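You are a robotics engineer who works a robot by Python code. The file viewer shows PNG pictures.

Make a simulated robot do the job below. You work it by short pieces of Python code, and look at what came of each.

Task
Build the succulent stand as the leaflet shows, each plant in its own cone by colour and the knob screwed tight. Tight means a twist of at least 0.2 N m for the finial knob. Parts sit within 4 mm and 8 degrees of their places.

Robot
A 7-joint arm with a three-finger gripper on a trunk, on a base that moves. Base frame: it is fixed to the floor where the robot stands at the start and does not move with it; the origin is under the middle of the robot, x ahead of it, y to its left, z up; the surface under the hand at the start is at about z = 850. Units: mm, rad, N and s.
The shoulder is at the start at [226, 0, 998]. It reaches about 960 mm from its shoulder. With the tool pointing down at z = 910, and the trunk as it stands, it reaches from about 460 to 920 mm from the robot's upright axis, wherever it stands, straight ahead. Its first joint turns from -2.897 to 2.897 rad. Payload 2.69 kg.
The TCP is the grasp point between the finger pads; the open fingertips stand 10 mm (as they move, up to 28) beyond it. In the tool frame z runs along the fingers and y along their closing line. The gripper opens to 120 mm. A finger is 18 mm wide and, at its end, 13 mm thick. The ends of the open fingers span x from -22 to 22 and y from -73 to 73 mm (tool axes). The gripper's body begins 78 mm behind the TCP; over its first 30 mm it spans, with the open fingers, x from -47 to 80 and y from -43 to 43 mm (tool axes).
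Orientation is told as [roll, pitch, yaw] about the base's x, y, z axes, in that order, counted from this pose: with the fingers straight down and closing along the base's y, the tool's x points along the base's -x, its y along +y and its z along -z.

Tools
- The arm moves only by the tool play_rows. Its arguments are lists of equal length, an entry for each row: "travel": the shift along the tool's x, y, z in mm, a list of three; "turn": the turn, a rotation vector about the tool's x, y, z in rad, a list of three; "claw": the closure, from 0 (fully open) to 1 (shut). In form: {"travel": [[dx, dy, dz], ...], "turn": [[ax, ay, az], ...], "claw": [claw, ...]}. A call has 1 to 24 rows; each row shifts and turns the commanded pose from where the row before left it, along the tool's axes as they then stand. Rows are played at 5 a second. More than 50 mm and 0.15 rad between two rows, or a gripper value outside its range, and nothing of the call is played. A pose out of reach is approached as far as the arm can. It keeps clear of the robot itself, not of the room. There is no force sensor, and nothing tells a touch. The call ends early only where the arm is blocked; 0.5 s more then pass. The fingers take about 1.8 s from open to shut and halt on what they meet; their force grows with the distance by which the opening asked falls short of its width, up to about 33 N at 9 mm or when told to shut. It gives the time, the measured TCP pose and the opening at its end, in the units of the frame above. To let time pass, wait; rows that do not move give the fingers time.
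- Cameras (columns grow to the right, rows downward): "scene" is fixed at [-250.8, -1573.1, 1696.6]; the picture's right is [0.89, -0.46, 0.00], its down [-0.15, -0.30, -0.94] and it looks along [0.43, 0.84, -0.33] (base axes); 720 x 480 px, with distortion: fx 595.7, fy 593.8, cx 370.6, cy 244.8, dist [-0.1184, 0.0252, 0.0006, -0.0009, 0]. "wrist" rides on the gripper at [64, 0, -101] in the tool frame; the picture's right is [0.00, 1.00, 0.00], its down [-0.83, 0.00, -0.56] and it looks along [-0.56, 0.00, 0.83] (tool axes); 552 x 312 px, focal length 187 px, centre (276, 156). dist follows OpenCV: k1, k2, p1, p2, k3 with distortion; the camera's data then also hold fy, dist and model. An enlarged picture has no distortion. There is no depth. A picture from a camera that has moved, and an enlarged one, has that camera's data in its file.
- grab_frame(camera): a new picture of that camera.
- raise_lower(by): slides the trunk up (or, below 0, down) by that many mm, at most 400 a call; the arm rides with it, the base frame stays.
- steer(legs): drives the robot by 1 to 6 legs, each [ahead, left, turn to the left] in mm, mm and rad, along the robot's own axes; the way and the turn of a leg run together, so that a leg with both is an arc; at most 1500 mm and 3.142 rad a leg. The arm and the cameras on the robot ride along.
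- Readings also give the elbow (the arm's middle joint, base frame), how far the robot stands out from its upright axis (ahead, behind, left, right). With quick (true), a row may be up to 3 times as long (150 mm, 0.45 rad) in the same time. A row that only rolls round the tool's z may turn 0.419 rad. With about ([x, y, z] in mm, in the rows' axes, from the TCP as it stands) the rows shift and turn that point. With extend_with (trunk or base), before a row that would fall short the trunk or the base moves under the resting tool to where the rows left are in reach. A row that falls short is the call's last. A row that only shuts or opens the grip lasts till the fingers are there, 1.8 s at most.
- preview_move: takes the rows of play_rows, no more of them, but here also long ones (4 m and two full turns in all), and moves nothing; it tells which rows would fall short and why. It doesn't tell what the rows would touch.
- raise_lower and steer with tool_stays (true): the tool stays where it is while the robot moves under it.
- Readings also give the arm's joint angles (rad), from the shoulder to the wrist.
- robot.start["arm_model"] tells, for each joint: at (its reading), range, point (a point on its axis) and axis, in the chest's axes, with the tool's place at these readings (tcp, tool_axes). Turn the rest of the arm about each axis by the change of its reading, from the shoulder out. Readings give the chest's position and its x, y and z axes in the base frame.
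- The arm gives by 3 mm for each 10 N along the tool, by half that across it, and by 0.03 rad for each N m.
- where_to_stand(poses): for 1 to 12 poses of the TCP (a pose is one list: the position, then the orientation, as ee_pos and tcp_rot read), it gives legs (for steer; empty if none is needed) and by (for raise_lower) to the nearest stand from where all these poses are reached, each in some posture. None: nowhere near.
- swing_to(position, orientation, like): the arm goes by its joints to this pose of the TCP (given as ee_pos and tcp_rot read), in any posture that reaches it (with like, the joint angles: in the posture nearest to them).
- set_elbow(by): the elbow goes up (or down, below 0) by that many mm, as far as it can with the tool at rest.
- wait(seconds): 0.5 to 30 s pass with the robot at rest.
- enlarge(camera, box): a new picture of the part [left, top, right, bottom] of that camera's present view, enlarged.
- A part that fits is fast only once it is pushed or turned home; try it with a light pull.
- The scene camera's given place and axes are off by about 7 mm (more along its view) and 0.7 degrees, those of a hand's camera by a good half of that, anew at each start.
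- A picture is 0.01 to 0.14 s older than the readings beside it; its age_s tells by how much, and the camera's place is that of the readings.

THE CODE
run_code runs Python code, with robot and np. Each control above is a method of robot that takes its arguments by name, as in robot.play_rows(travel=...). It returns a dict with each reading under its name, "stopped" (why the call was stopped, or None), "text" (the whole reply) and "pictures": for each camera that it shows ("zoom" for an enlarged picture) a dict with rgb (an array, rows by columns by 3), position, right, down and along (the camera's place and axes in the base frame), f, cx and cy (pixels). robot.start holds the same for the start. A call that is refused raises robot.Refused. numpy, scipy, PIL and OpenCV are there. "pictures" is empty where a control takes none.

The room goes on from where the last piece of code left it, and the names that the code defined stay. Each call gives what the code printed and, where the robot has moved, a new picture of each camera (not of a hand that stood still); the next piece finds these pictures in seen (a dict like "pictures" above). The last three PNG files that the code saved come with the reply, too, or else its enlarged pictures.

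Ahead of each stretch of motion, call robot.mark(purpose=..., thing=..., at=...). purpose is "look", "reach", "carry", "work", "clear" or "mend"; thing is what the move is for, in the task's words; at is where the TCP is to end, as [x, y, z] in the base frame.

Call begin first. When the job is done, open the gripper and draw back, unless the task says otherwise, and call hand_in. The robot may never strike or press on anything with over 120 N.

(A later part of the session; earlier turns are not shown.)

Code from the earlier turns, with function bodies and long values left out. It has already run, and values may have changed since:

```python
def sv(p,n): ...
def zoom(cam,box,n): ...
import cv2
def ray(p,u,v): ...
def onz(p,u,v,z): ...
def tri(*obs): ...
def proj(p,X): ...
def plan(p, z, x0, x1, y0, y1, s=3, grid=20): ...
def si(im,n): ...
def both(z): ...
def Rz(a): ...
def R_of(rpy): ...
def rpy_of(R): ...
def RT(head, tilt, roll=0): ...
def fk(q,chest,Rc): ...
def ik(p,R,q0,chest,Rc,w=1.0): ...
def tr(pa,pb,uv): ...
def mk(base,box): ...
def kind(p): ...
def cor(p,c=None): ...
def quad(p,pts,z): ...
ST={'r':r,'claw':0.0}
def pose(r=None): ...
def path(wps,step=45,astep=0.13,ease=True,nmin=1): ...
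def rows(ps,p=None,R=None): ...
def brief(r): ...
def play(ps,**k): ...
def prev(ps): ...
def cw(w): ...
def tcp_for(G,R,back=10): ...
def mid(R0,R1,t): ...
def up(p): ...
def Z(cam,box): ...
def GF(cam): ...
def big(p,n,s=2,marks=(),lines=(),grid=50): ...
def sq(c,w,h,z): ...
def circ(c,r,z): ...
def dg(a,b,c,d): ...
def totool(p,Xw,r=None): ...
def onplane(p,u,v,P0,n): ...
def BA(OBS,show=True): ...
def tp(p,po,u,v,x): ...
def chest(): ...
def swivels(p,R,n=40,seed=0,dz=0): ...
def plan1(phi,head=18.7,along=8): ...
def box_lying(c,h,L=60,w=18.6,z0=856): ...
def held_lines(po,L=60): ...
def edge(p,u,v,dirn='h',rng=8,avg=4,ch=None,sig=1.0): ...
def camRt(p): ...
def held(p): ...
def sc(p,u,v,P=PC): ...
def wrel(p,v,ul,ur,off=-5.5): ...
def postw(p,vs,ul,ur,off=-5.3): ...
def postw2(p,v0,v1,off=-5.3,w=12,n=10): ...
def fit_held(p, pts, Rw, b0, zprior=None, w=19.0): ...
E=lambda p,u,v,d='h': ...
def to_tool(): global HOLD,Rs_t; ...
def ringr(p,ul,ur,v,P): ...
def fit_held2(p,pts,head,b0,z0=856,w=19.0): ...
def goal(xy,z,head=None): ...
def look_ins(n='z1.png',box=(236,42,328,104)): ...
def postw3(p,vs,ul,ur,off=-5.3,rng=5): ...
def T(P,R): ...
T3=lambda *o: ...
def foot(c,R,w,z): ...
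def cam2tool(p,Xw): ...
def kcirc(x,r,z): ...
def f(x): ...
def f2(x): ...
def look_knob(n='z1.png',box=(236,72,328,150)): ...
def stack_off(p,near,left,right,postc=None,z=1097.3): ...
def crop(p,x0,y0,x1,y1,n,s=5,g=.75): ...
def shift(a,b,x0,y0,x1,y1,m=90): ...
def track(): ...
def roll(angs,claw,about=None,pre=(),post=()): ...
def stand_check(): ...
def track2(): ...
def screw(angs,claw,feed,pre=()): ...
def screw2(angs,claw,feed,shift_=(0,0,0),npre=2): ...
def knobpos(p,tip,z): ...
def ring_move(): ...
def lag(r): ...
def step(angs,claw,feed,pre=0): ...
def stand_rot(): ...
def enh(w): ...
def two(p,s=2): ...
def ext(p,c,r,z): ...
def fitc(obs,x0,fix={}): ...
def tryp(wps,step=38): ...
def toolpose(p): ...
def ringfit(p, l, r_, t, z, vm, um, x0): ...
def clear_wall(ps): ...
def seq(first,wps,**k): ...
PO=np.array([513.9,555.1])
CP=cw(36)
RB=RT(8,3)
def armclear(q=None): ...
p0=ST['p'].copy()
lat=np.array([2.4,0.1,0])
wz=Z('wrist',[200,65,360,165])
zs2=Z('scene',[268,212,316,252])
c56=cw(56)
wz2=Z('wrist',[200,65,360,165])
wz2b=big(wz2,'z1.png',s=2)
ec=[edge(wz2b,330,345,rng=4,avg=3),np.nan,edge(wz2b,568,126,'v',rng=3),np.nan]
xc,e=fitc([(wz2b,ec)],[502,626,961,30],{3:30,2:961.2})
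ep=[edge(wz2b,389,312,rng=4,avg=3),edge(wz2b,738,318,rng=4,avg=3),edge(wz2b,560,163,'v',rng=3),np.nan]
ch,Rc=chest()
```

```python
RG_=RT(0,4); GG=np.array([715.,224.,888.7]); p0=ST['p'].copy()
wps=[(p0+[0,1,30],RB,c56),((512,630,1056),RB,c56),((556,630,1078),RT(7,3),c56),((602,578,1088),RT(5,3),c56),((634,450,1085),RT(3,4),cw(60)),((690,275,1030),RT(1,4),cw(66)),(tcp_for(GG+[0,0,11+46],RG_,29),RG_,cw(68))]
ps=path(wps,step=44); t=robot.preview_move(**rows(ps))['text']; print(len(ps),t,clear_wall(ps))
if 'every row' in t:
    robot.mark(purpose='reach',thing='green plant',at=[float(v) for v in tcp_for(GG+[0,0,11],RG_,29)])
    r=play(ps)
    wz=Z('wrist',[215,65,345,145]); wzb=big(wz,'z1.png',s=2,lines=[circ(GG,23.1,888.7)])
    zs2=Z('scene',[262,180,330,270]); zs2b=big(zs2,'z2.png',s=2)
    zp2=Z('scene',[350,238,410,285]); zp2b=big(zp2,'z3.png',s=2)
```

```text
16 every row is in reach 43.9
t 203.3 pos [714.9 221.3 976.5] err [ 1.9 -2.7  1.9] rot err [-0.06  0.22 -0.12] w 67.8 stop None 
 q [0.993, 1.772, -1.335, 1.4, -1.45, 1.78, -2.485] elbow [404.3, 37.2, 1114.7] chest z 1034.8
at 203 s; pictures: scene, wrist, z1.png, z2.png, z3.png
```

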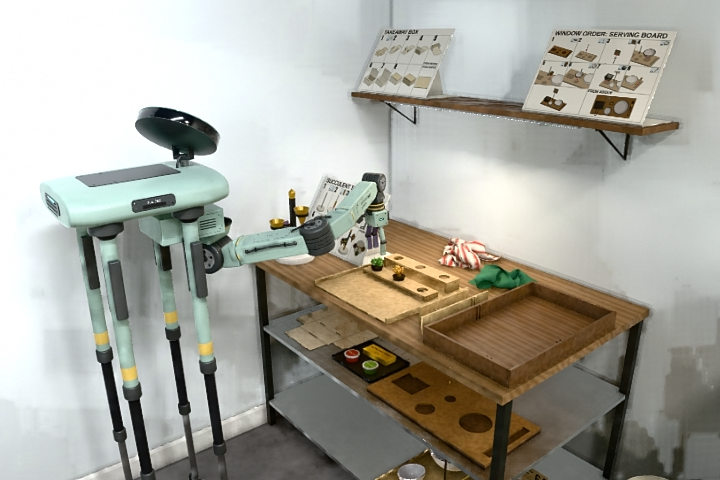

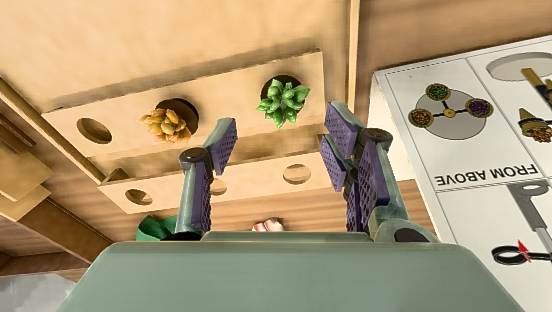

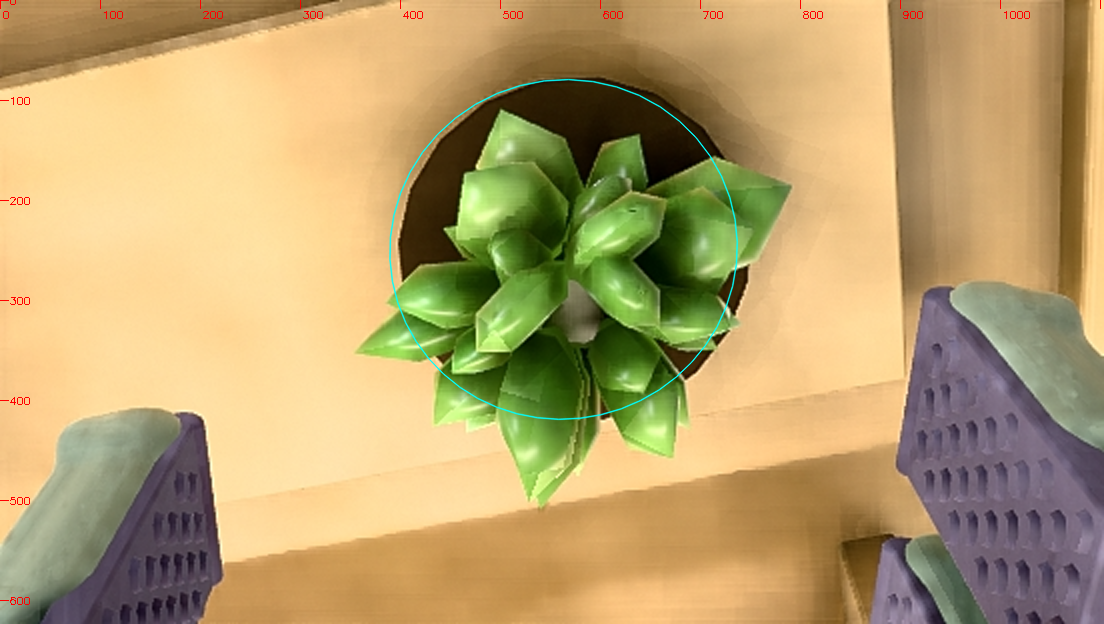

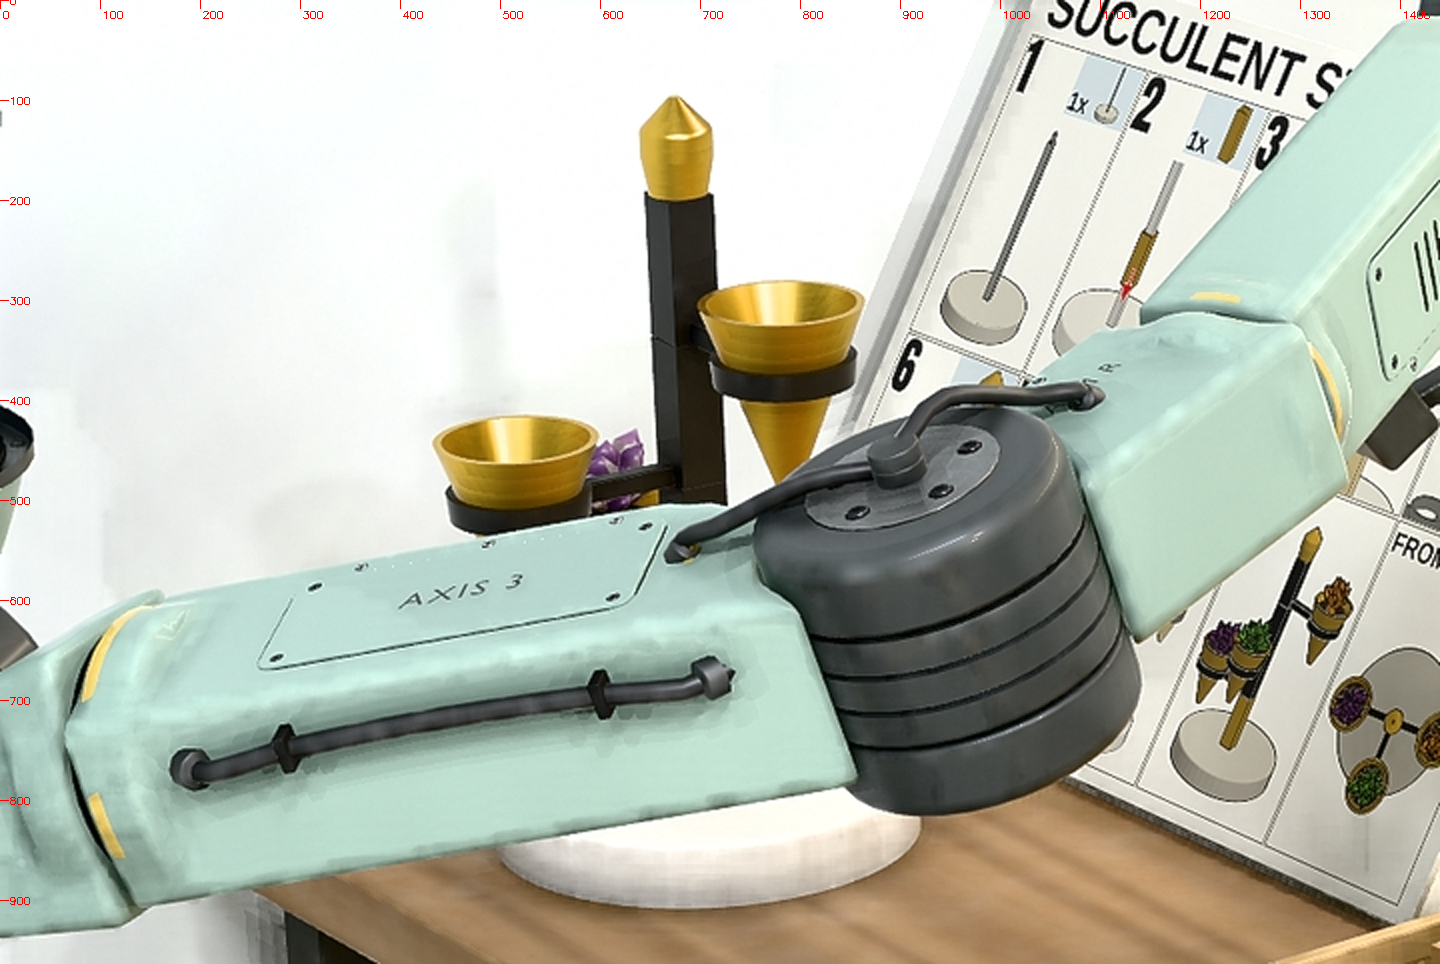

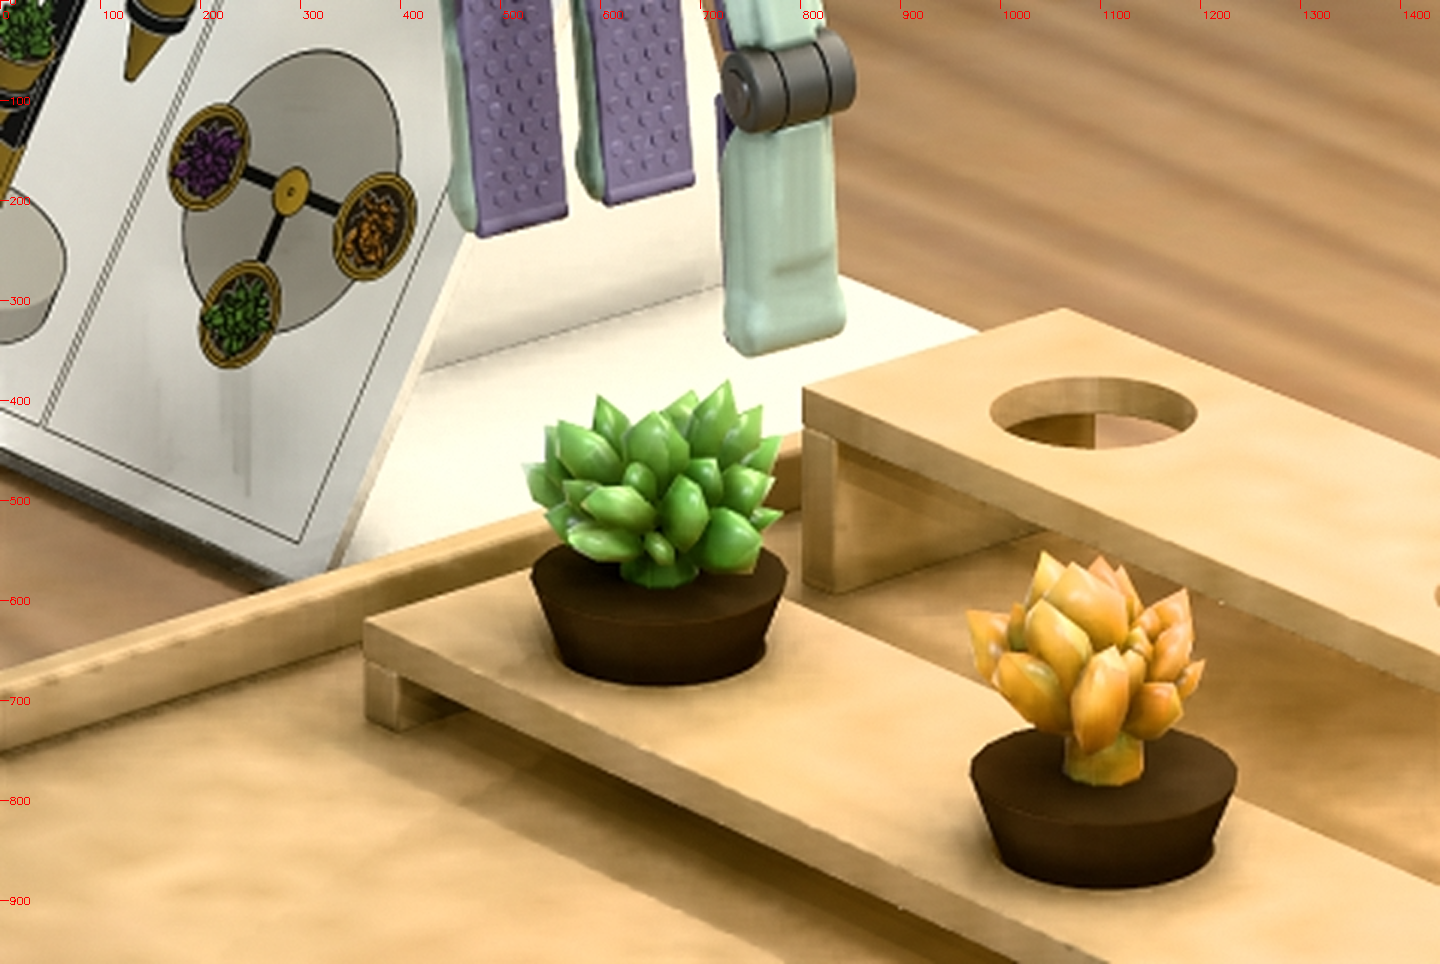

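```python
ew=[edge(wzb,399,250,rng=4,avg=2),edge(wzb,747,270,rng=4,avg=2),edge(wzb,575,77,'v',rng=4),np.nan]
es=[edge(zp2b,531,578,rng=4,avg=2),edge(zp2b,788,576,rng=4,avg=2),np.nan,np.nan]
xg,e=fitc([(wzb,ew)],[715,224,888.7,23.1],{2:889.5}); ctg=cam2tool(wzb,xg[:3]); print(xg,e,ctg, fitc([(wzb,ew),(zp2b,es)],[715,224,888.7,23.1],{2:889.5}))
tips={'A':(792,186),'B':(356,352),'C':(501,110),'D':(541,507),'E':(387,301),'F':(639,135),'G':(740,323),'H':(674,457),'I':(434,424),'J':(444,228),'K':(752,231),'L':(689,425),'M':(466,173),'N':(716,350)}
off=np.array(fitc([(zp2b,es)],[715,224,888.7,23.1],{2:889.5,1:xg[1]})[0][:3])-xg[:3]
zg=Z('scene',[367,253,388,274]); im=two(zg)['rgb'].copy(); zgb=two(zg)
for k,(u,v) in tips.items():
    L=np.array([onz(cor(wzb),u,v,889.5+h)+off for h in (8,18,28,38)]); uv=proj(cor(zgb),L)
    cv2.polylines(im,[np.round(uv).astype(np.int32)],False,(255,0,255),1,cv2.LINE_AA)
    for p_ in uv: cv2.circle(im,(int(p_[0]),int(p_[1])),2,(0,0,255),-1)
    cv2.putText(im,k,(int(uv[-1][0])-5,int(uv[-1][1])-6),0,.6,(255,0,0),2)
si(im,'z1.png')
```

```text
[714.73 225.29 889.5   23.12] [ 0.  0. -0.  0.] [ 5.112  3.803 86.874] (array([714.73, 225.29, 889.5 ,  23.13]), array([-0.  ,  0.01, -0.01,  0.  ,  0.02, -0.01,  0.  ,  0.  ]))
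at 203 s; pictures: z1.png
```

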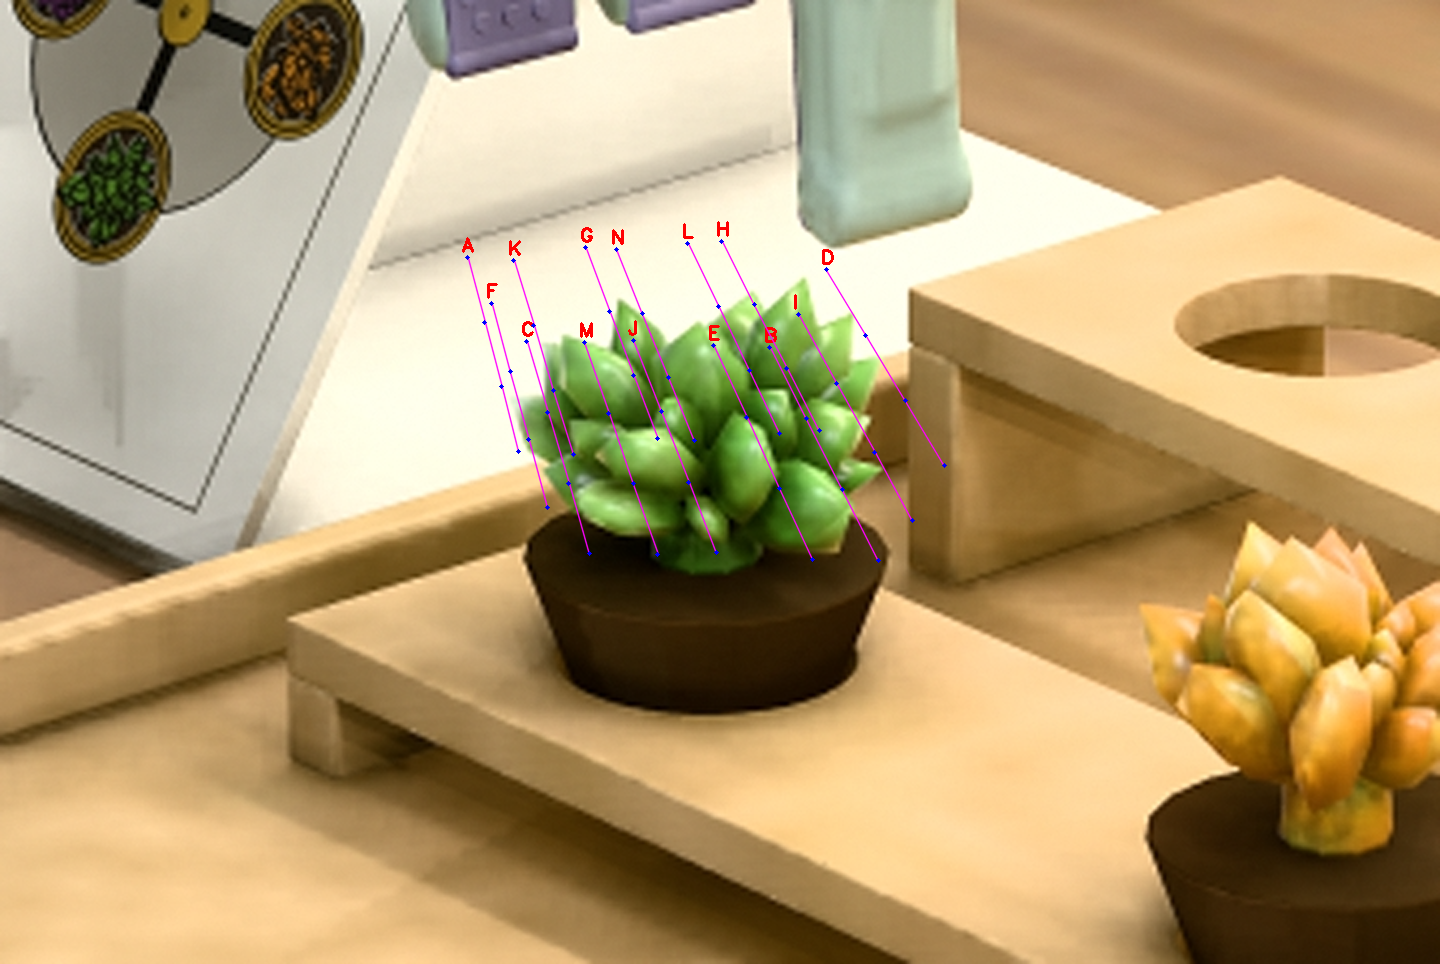

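```python
d=ctg-np.array([1.8,0.6,39.8]); print(d)
p0=ST['p'].copy(); lat=RG_@np.array([d[0],d[1]-0.6,0])
r=play([(p0+lat*a+RG_[:,2]*d[2]*s,RG_,cw(w)) for a,s,w in ((.7,.22,68),(1,.58,68),(1,.87,68),(1,1,68))])
wz=Z('wrist',[205,65,355,165]); wzb=big(wz,'z1.png',s=2,lines=[circ(xg[:2],23.1,xg[2])])
ep=ext(wzb,xg[:2],23.1,xg[2]); ew=[edge(wzb,ep[0],(ep[2]+ep[3])/2-15,rng=18,avg=2),np.nan,edge(wzb,(ep[0]+ep[1])/2,ep[2],'v',rng=18),np.nan]
x,e=fitc([(wzb,ew)],xg,{2:889.5,3:23.1}); ct=cam2tool(wzb,x[:3]); print(ew,x,ct)
if abs(ct[0]-1.8)<3 and abs(ct[1]-.6)<2.5:
    g=ST['p'].copy(); r=play([(g,RG_,cw(37))])
    wz=Z('wrist',[205,65,355,165]); wzb=big(wz,'z2.png',s=2)
    zp2=Z('scene',[355,246,403,282]); zp2b=big(zp2,'z3.png',s=2)
```

```text
[ 3.312  3.203 47.074]
t 204.3 pos [712.3 225.7 928.7] err [-0.7 -0.9  1.3] rot err [-0.06  0.22 -0.12] w 67.8 stop None 
 q [1.012, 1.709, -1.384, 1.466, -1.494, 1.717, -2.456] elbow [403.5, 26.7, 1088.8] chest z 1034.8
[381.1, nan, 187.4, nan] [714.58 226.87 889.5   23.1 ] [-0.329  0.525 40.754]
t 205.3 pos [712.4 225.5 929.1] err [-0.6 -1.1  1.7] rot err [-0.06  0.22 -0.12] w 50.3 stop None 
 q [1.012, 1.709, -1.384, 1.464, -1.494, 1.717, -2.456] elbow [403.5, 26.7, 1088.8] chest z 1034.8
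at 205 s; pictures: scene, wrist, z1.png, z2.png, z3.png
```

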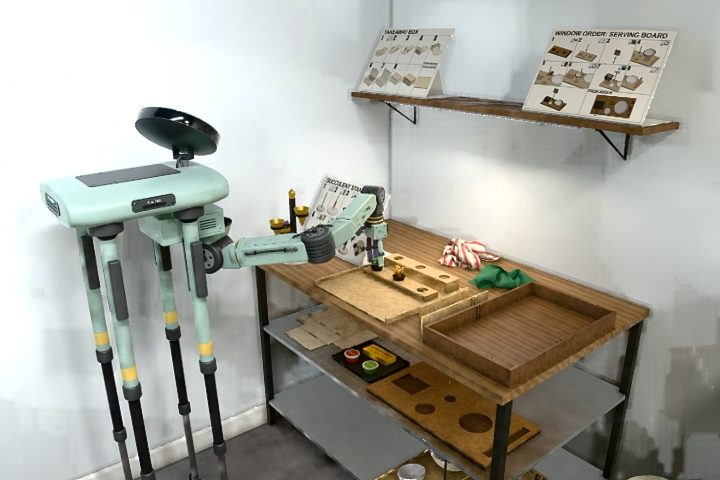

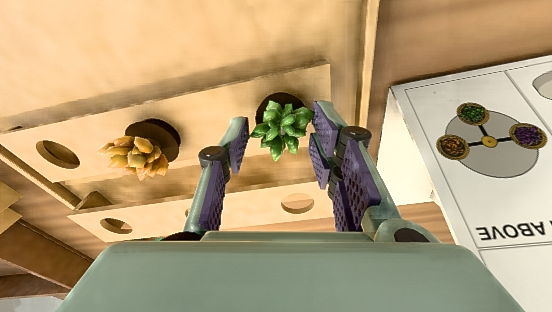

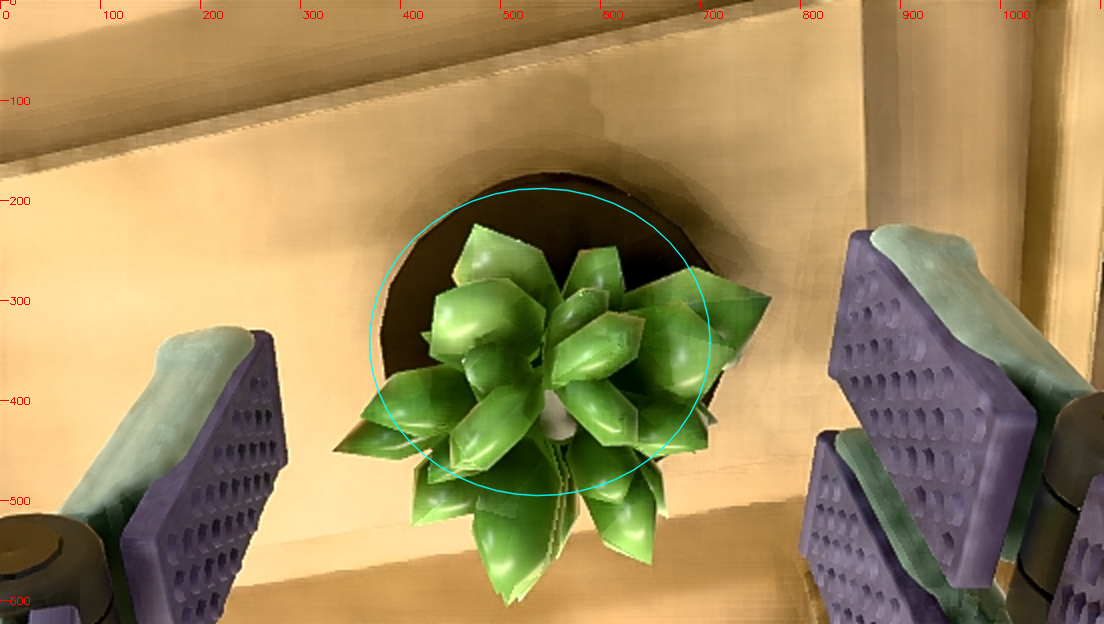

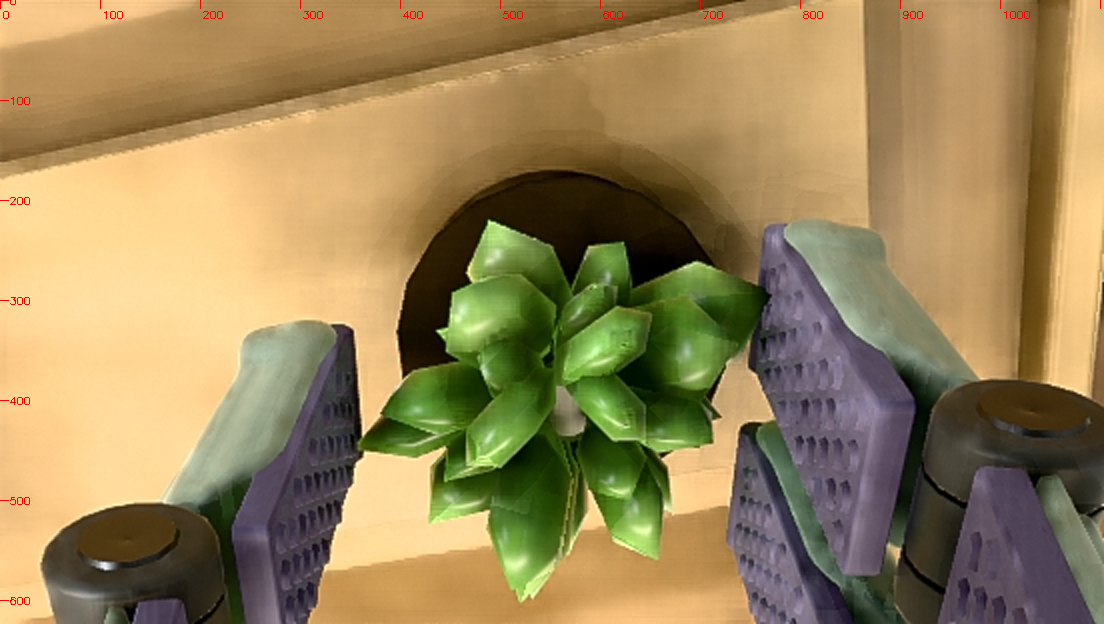

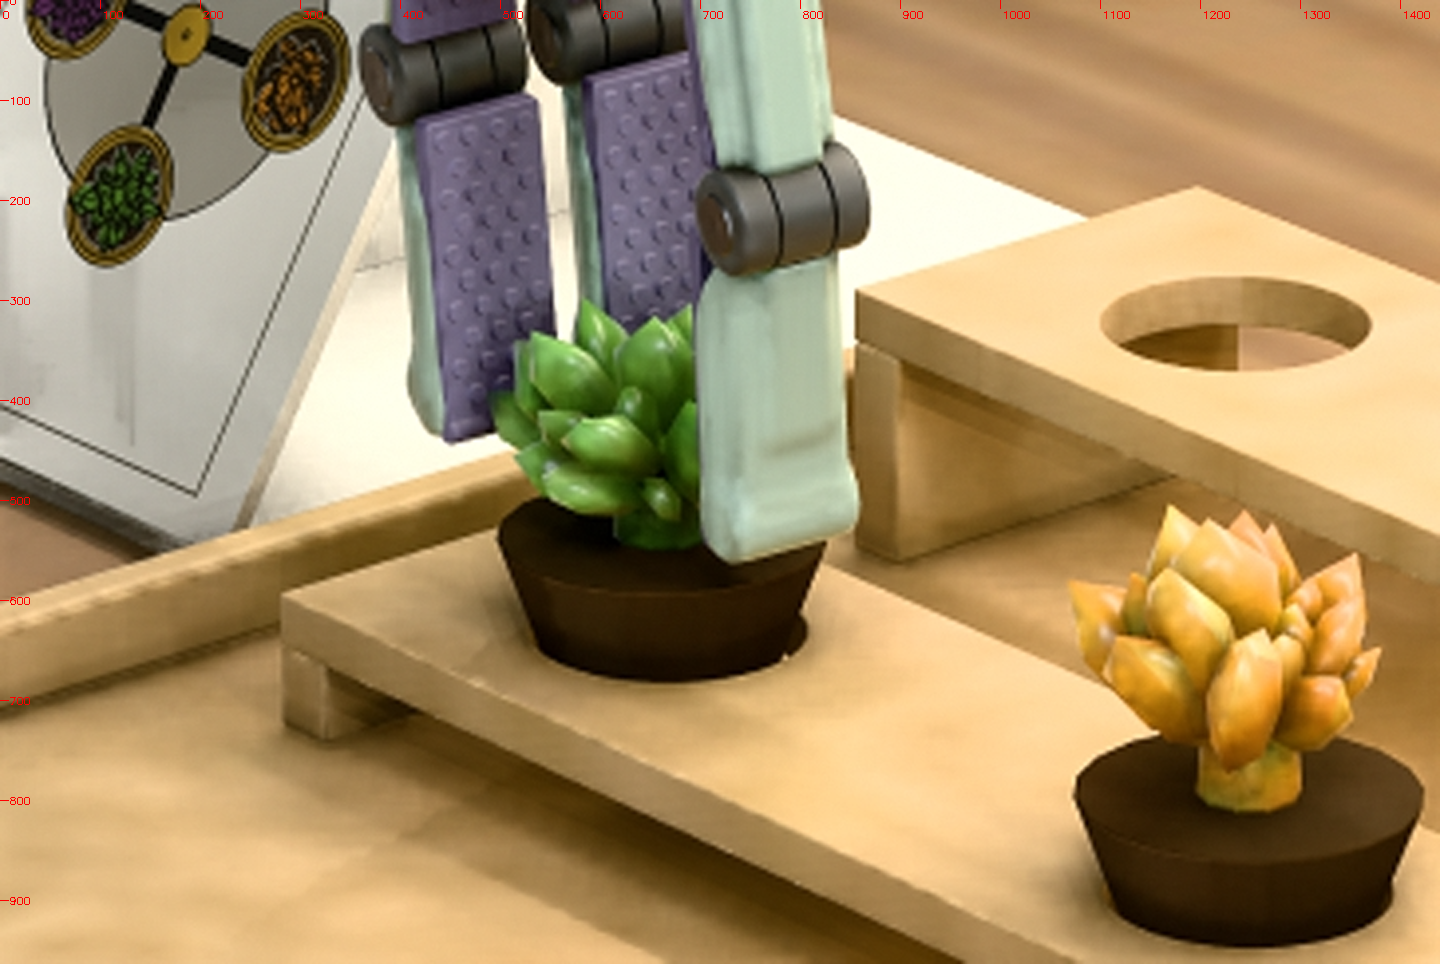

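```python
CP=cw(37)
robot.mark(purpose='carry',thing='green plant',at=[442,543,1047])
r=play([(g+[0,0,d],RG_,CP) for d in (3,10,22,36,46)])
wz=Z('wrist',[205,65,355,165]); wzb=big(wz,'z1.png',s=2)
zp2=Z('scene',[352,238,406,281]); zp2b=big(zp2,'z2.png',s=2)
```

```text
t 206.7 pos [712.8 226.8 976. ] err [-0.2  0.2  2.6] rot err [-0.06  0.22 -0.12] w 50.3 stop None 
 q [0.991, 1.772, -1.339, 1.412, -1.447, 1.775, -2.471] elbow [404.5, 33.5, 1112.3] chest z 1034.7
at 207 s; pictures: scene, wrist, z1.png, z2.png
```

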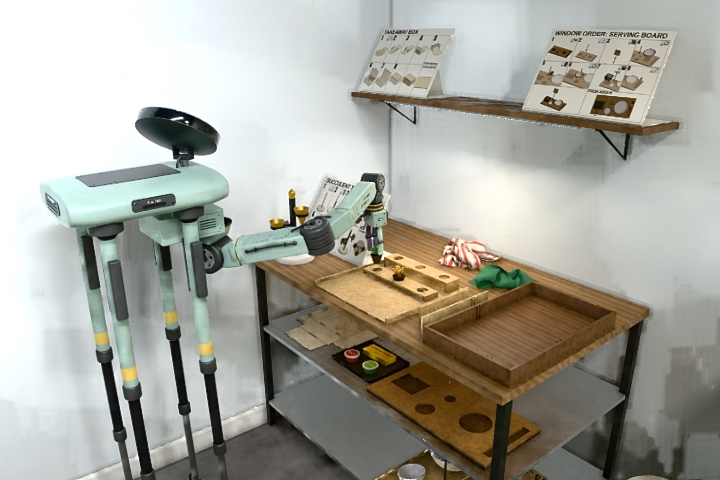

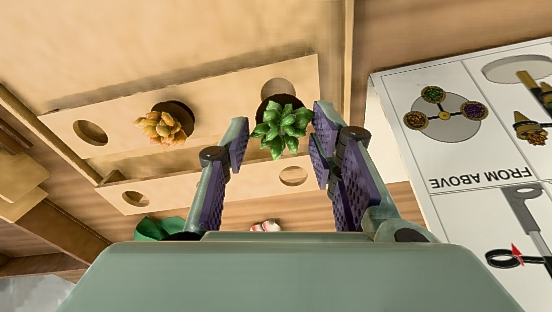

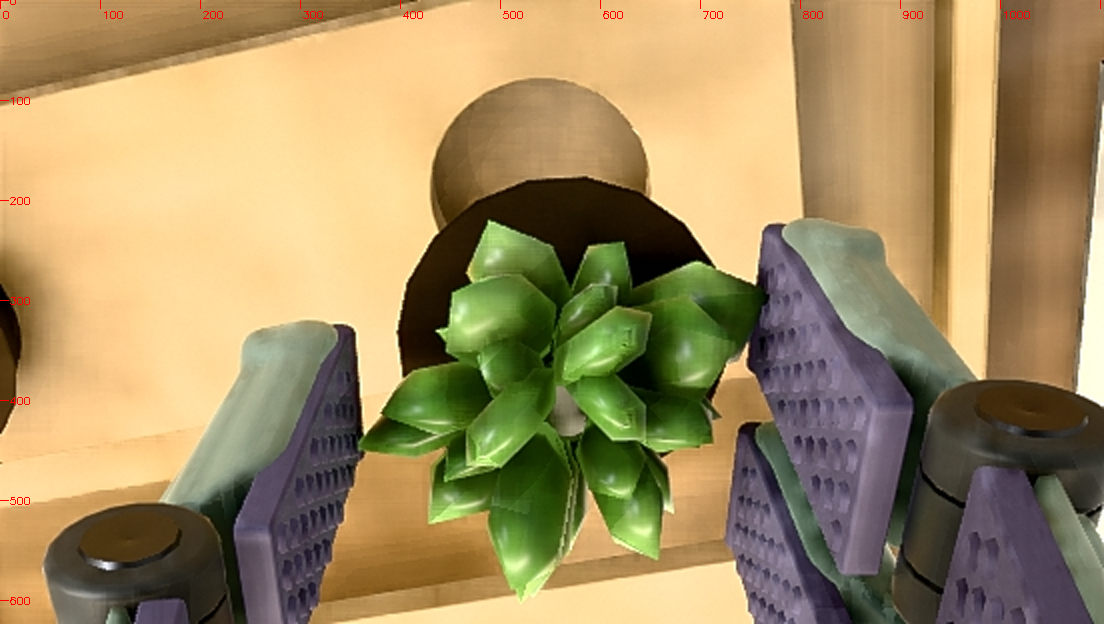

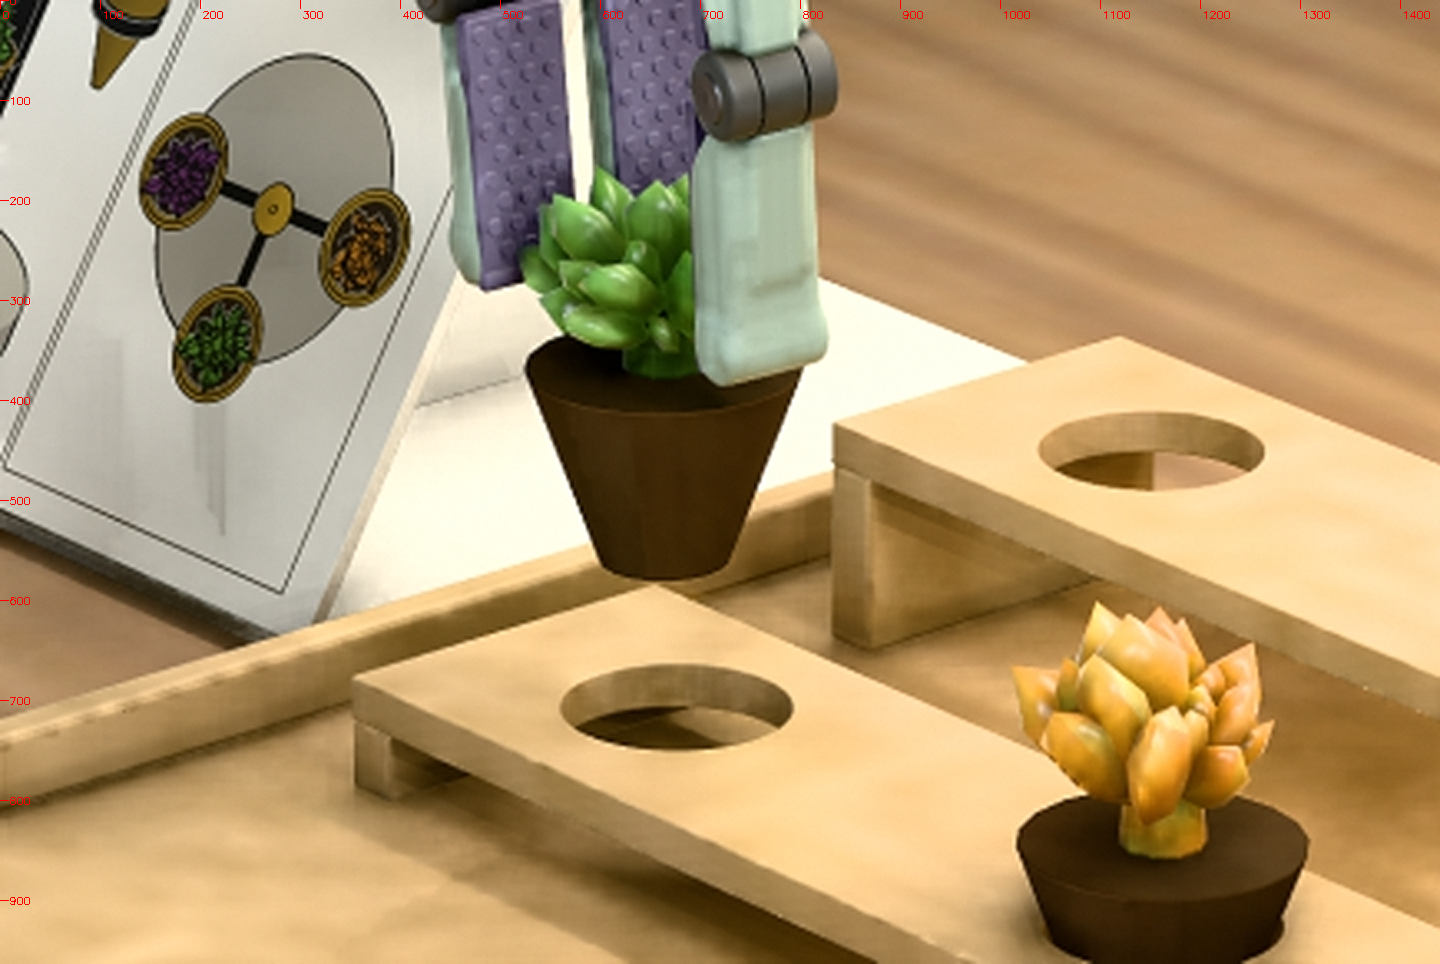

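```python
PT2=np.array([1.0,2.0,39.6]); RB=RT(8,4); C2=np.array([442.8,543.0])
wps=[((655,255,1025),RT(1,4),CP),((505,350,1085),RT(4,4),CP),((443,440,1101),RT(7,4),CP),((438,503,1103),RB,CP),(np.array([C2[0],C2[1]+1,1016.3+34+10])-RB@PT2,RB,CP)]
ps=path(wps,step=38); t=robot.preview_move(**rows(ps))['text']; print(len(ps),t,clear_wall(ps))
def clear_cyl(ps,c,r,ztop,w=52):
    g_=np.array([[x_,y_,z_] for x_ in (-22,0,22) for y_,z_ in ((w/2+13,29),(w/2+21,-22),(-w/2-13,29),(-w/2-21,-22))]+[[27*np.cos(a_),27*np.sin(a_),35] for a_ in np.arange(0,6.28,.5)]+[[x_,y_,-78] for x_ in (-47,47) for y_ in (-43,43)]+[[76,0,-93]])
    best=1e9
    for (p,R,_),(p2,R2_,_) in zip(ps[:-1],ps[1:]):
        for s in (0,.33,.66,1):
            W_=(1-s)*(p+g_@R.T)+s*(p2+g_@R2_.T); dh=np.maximum(np.linalg.norm(W_[:,:2]-c,axis=1)-r,0); dv=np.maximum(W_[:,2]-ztop,0); best=min(best,np.hypot(dh,dv).min())
    return round(best,1)
print('cone3',clear_cyl(ps,np.array([525.5,484.5]),30,1072),'post',clear_cyl(ps,PO,14,1134))
if 'every row' in t:
    r=play(ps)
    wz=Z('wrist',[200,45,360,165]); wzb=big(wz,'z1.png',s=2,lines=[circ(C2,30,1016.3)])
```

```text
15 every row is in reach 116.0
cone3 27.3 post 30.6
t 210.1 pos [ 441.1  543.3 1103.8] err [-0.2  1.5  3.9] rot err [-0.06 -0.02  0.02] w 50.0 stop None 
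 q [0.522, 2.091, -1.133, 1.78, -1.021, 1.829, -1.627] elbow [430.3, 195.4, 1224.1] chest z 1034.5
at 210 s; pictures: scene, wrist, z1.png
```

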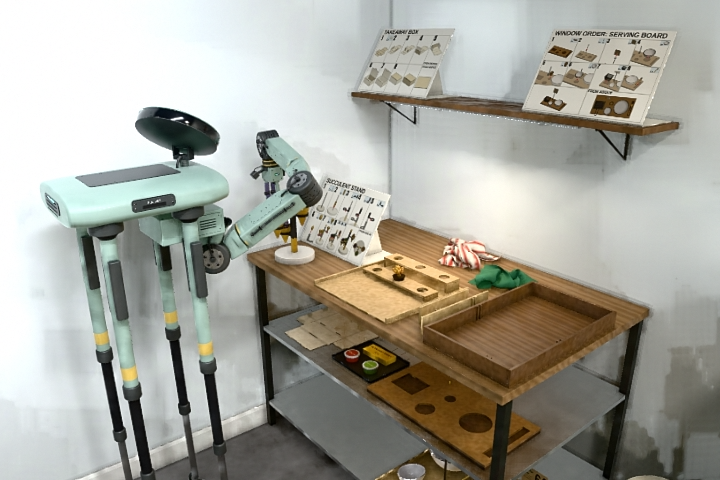

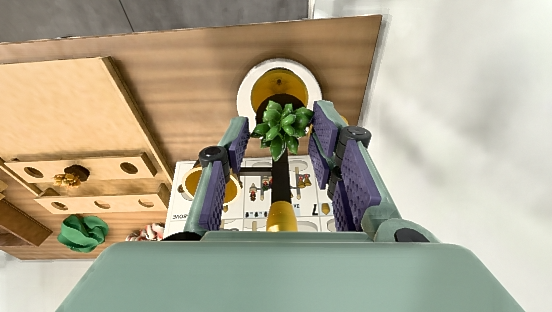

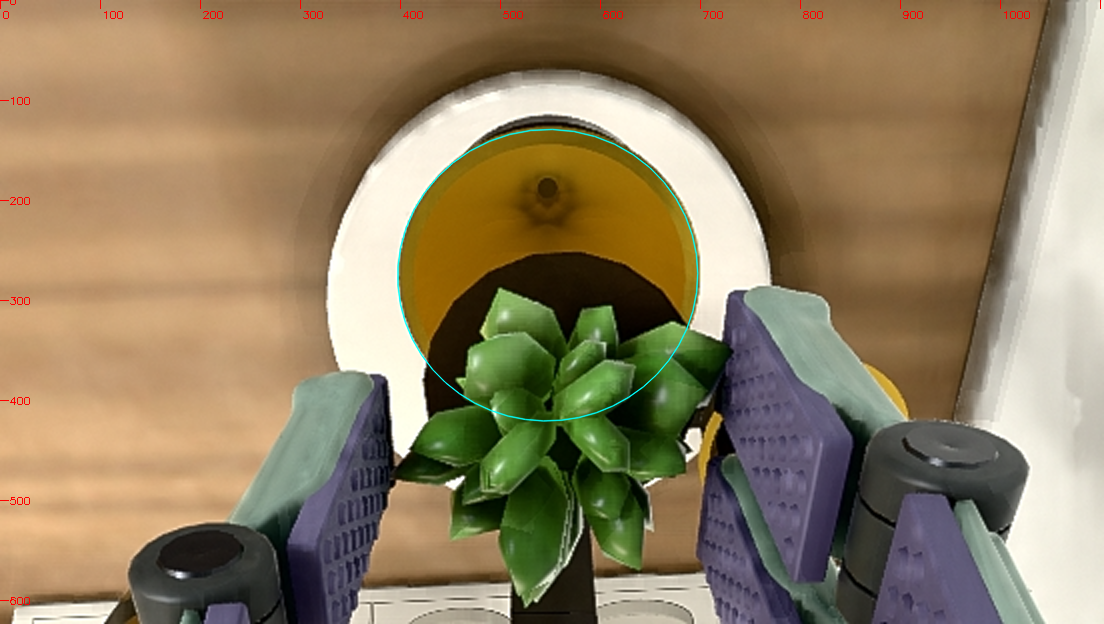

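```python
ec=[edge(wzb,398,272,rng=4,avg=3),edge(wzb,699,272,rng=4,avg=3),edge(wzb,548,128,'v',rng=3),np.nan]
print(fitc([(wzb,ec)],[443,543,1016,30],{3:30}))
ei=[edge(wzb,414,272,rng=4,avg=3),edge(wzb,686,272,rng=4,avg=3),edge(wzb,548,143,'v',rng=3),np.nan]
xi,e=fitc([(wzb,ei)],[443,543,1016,27],{3:27.05}); print('inner',xi,e)
a,Rm=toolpose(wzb); pp=a+Rm@PT2; print('plug by grip',pp, ext(wzb,pp[:2],23.1,pp[2]), edge(wzb,562,252,'v',rng=4), edge(wzb,424,385,rng=4,avg=2))
```

```text
(array([ 442.44,  543.33, 1016.85,   30.  ]), array([ 0.,  0., -0.,  0.]))
inner [ 442.17  543.3  1016.94   27.05] [ 0.  0. -0.  0.]
plug by grip [ 441.014  544.643 1064.027] [417.514 704.855 253.678 513.115] 252.3 423.9
at 210 s; pictures: none, as the robot has not moved
```

```python
p0=ST['p'].copy(); lat=np.array([1.4,-1.3,0])
robot.mark(purpose='carry',thing='green plant',at=[float(v) for v in p0+lat+[0,0,-55.3]])
r=play([(p0+lat*min(1,2.5*s)+[0,0,-55.3*s],RB,CP) for s in (.18,.45,.70,.87,.96,1.0)]); print(armclear())
wz=Z('wrist',[200,65,360,165]); wzb=big(wz,'z1.png',s=2,lines=[circ([442.3,543.3],30,1016.9)])
```

```text
t 211.6 pos [ 441.8  539.7 1047.2] err [-0.9 -0.8  2.6] rot err [0.32 0.15 0.16] w 42.6 stop None 
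 q [0.546, 2.018, -1.194, 1.897, -1.087, 1.744, -1.592] elbow [441.7, 181.9, 1198.1] chest z 1034.7
{'knob': 173, 'plant3': 190, 'plant2': 233}
at 212 s; pictures: scene, wrist, z1.png
```

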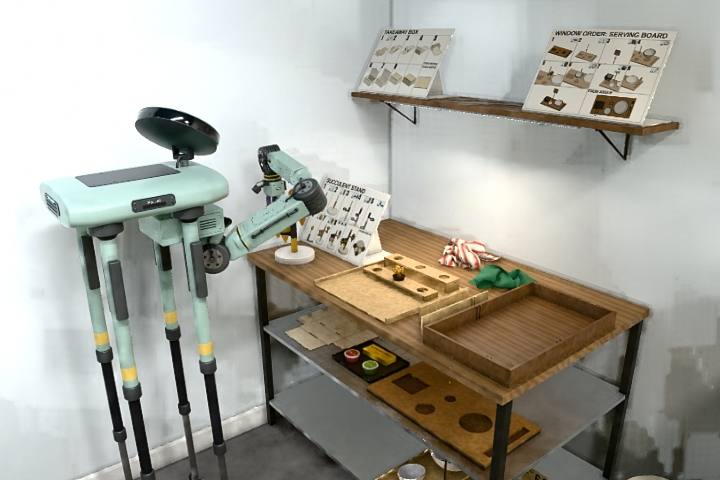

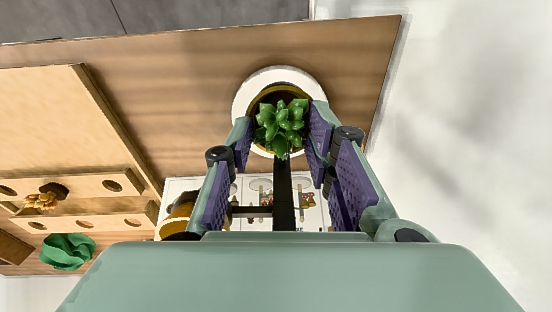

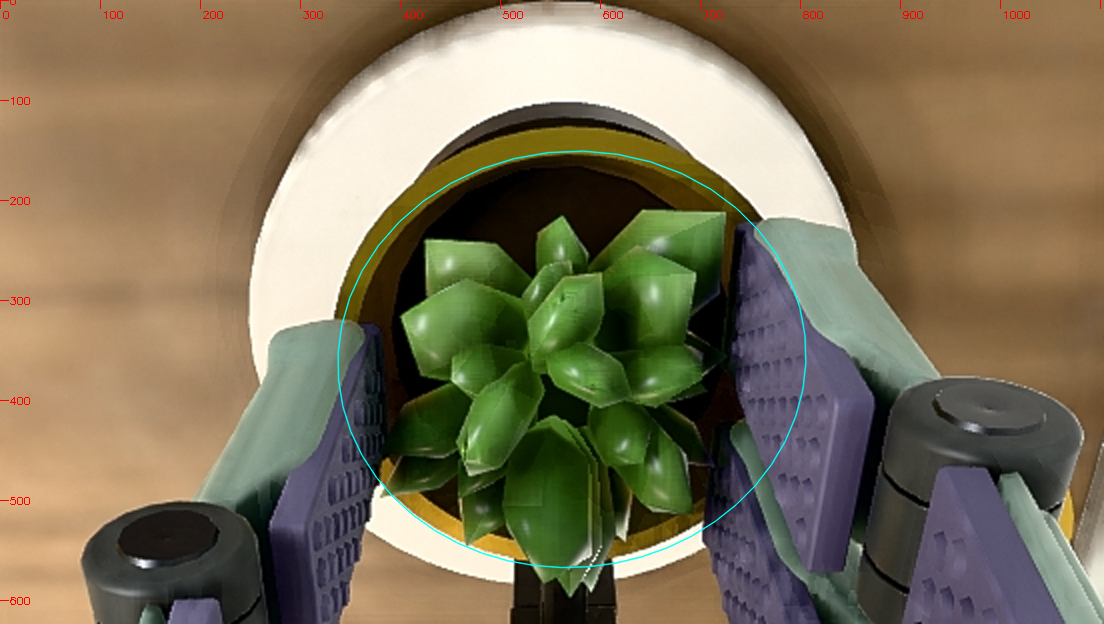

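```python
robot.mark(purpose='clear',thing='green plant',at=[441,540,1095])
c60=cw(60)
r=play([(ST['p'].copy(),RB,c60)])
wz2=Z('wrist',[200,65,360,165]); wz2b=big(wz2,'z1.png',s=2)
zo=Z('scene',[388,259,409,285]); zob=big(zo,'z2.png',s=2)
```

```text
t 212.4 pos [ 443.6  538.9 1045.1] err [ 0.9 -1.6  0.5] rot err [0.32 0.15 0.16] w 60.2 stop None 
 q [0.548, 2.016, -1.194, 1.899, -1.089, 1.744, -1.592] elbow [444.1, 182.9, 1198.4] chest z 1034.5
at 212 s; pictures: scene, wrist, z1.png, z2.png
```

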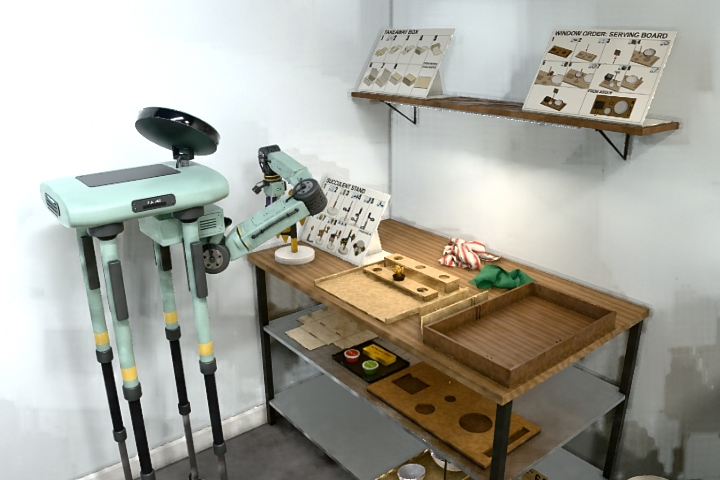

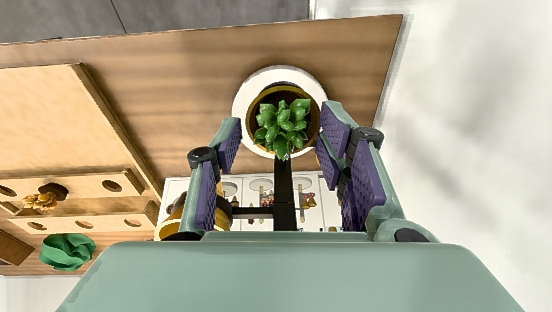

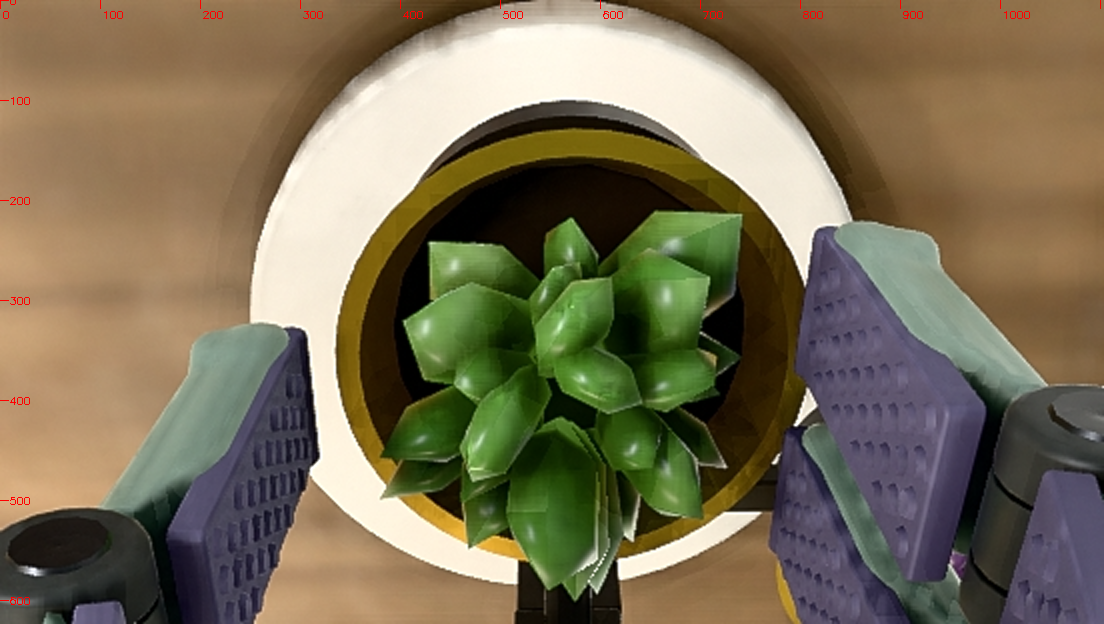

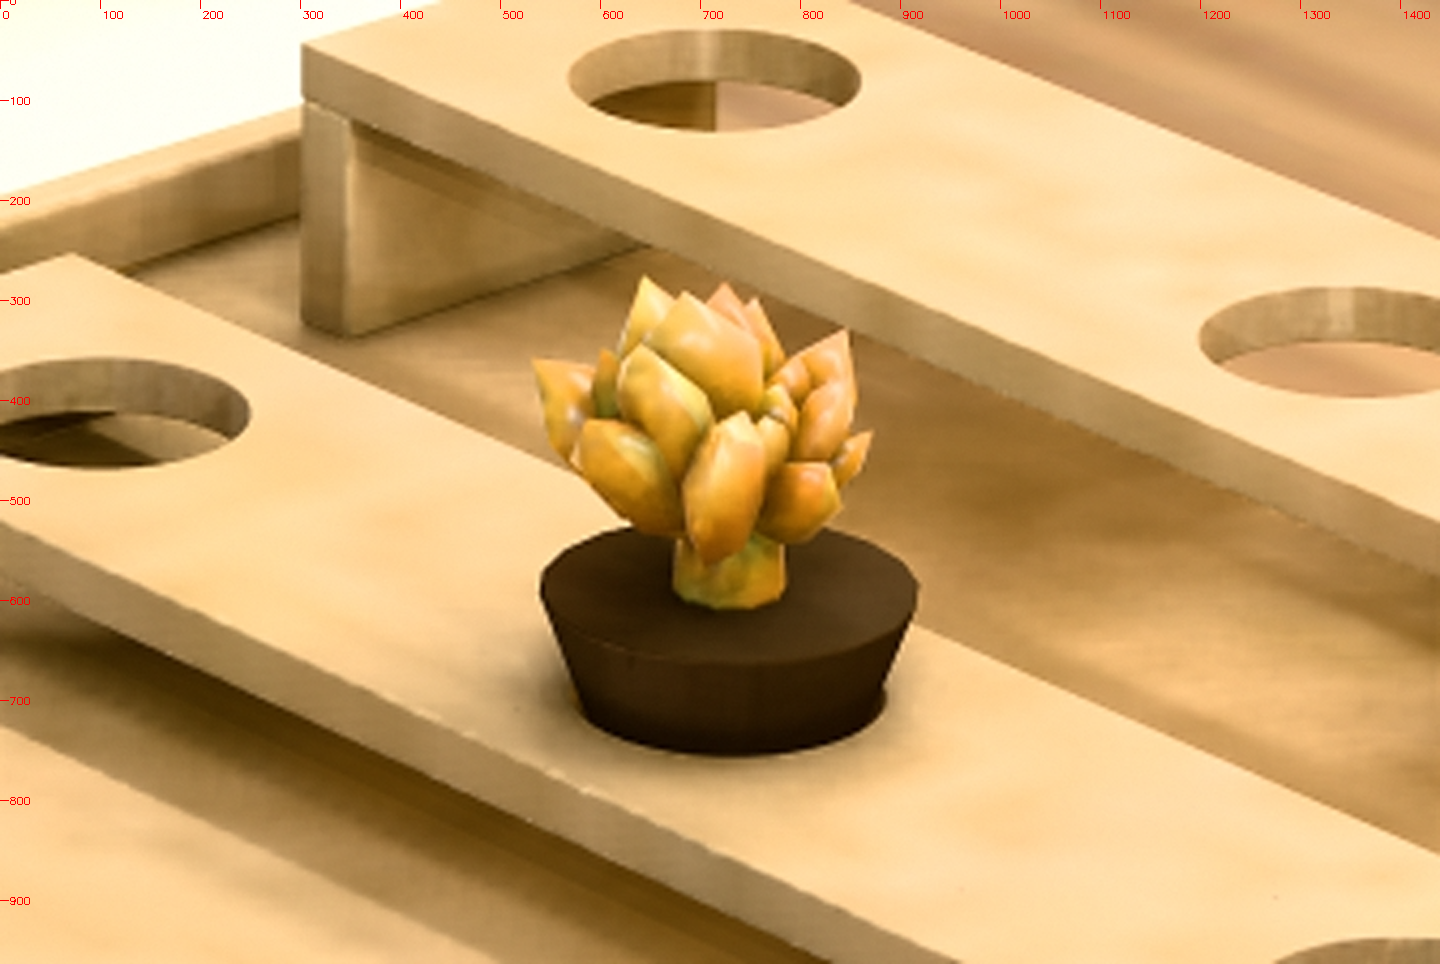

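```python
RO=RT(-14,6); GO=np.array([740.6,110.,888.7]); p0=ST['p'].copy()
wps=[(p0+[-1,0,32],RB,c60),((438,520,1096),RB,c60),((443,440,1100),RT(6,4),c60),((510,340,1085),RT(1,5),cw(63)),((695,150,1020),RT(-12,6),cw(68)),(tcp_for(GO+[0,0,11+48],RO,29),RO,cw(68))]
ps=path(wps,step=44); t=robot.preview_move(**rows(ps))['text']; print(len(ps),t,clear_wall(ps),'cone3',clear_cyl(ps,np.array([525.5,484.5]),30,1072,w=62),'post',clear_cyl(ps,PO,14,1134,w=62))
for p,R,c in ps[:4]: print(p.round())
if 'every row' in t:
    robot.mark(purpose='reach',thing='orange plant',at=[float(v) for v in tcp_for(GO+[0,0,11],RO,29)])
    r=play(ps)
    wz=Z('wrist',[215,65,345,145]); wzb=big(wz,'z1.png',s=2,lines=[circ(GO,23.1,888.7)])
    zs2=Z('scene',[262,180,330,270]); zs2b=big(zs2,'z2.png',s=2)
```

```text
16 every row is in reach 117.5 cone3 25.4 post 29.9
[ 442.  540. 1068.]
[ 438.  516. 1096.]
[ 440.  474. 1099.]
[ 444.  432. 1100.]
t 216.1 pos [738.5 109.9 978.6] err [ 0.8 -0.8  2.1] rot err [-0.23  0.04  0.34] w 67.8 stop None 
 q [1.096, 1.812, -1.403, 1.241, -1.459, 1.721, -2.512] elbow [380.7, 13.1, 1124.5] chest z 1031.8
at 216 s; pictures: scene, wrist, z1.png, z2.png
```

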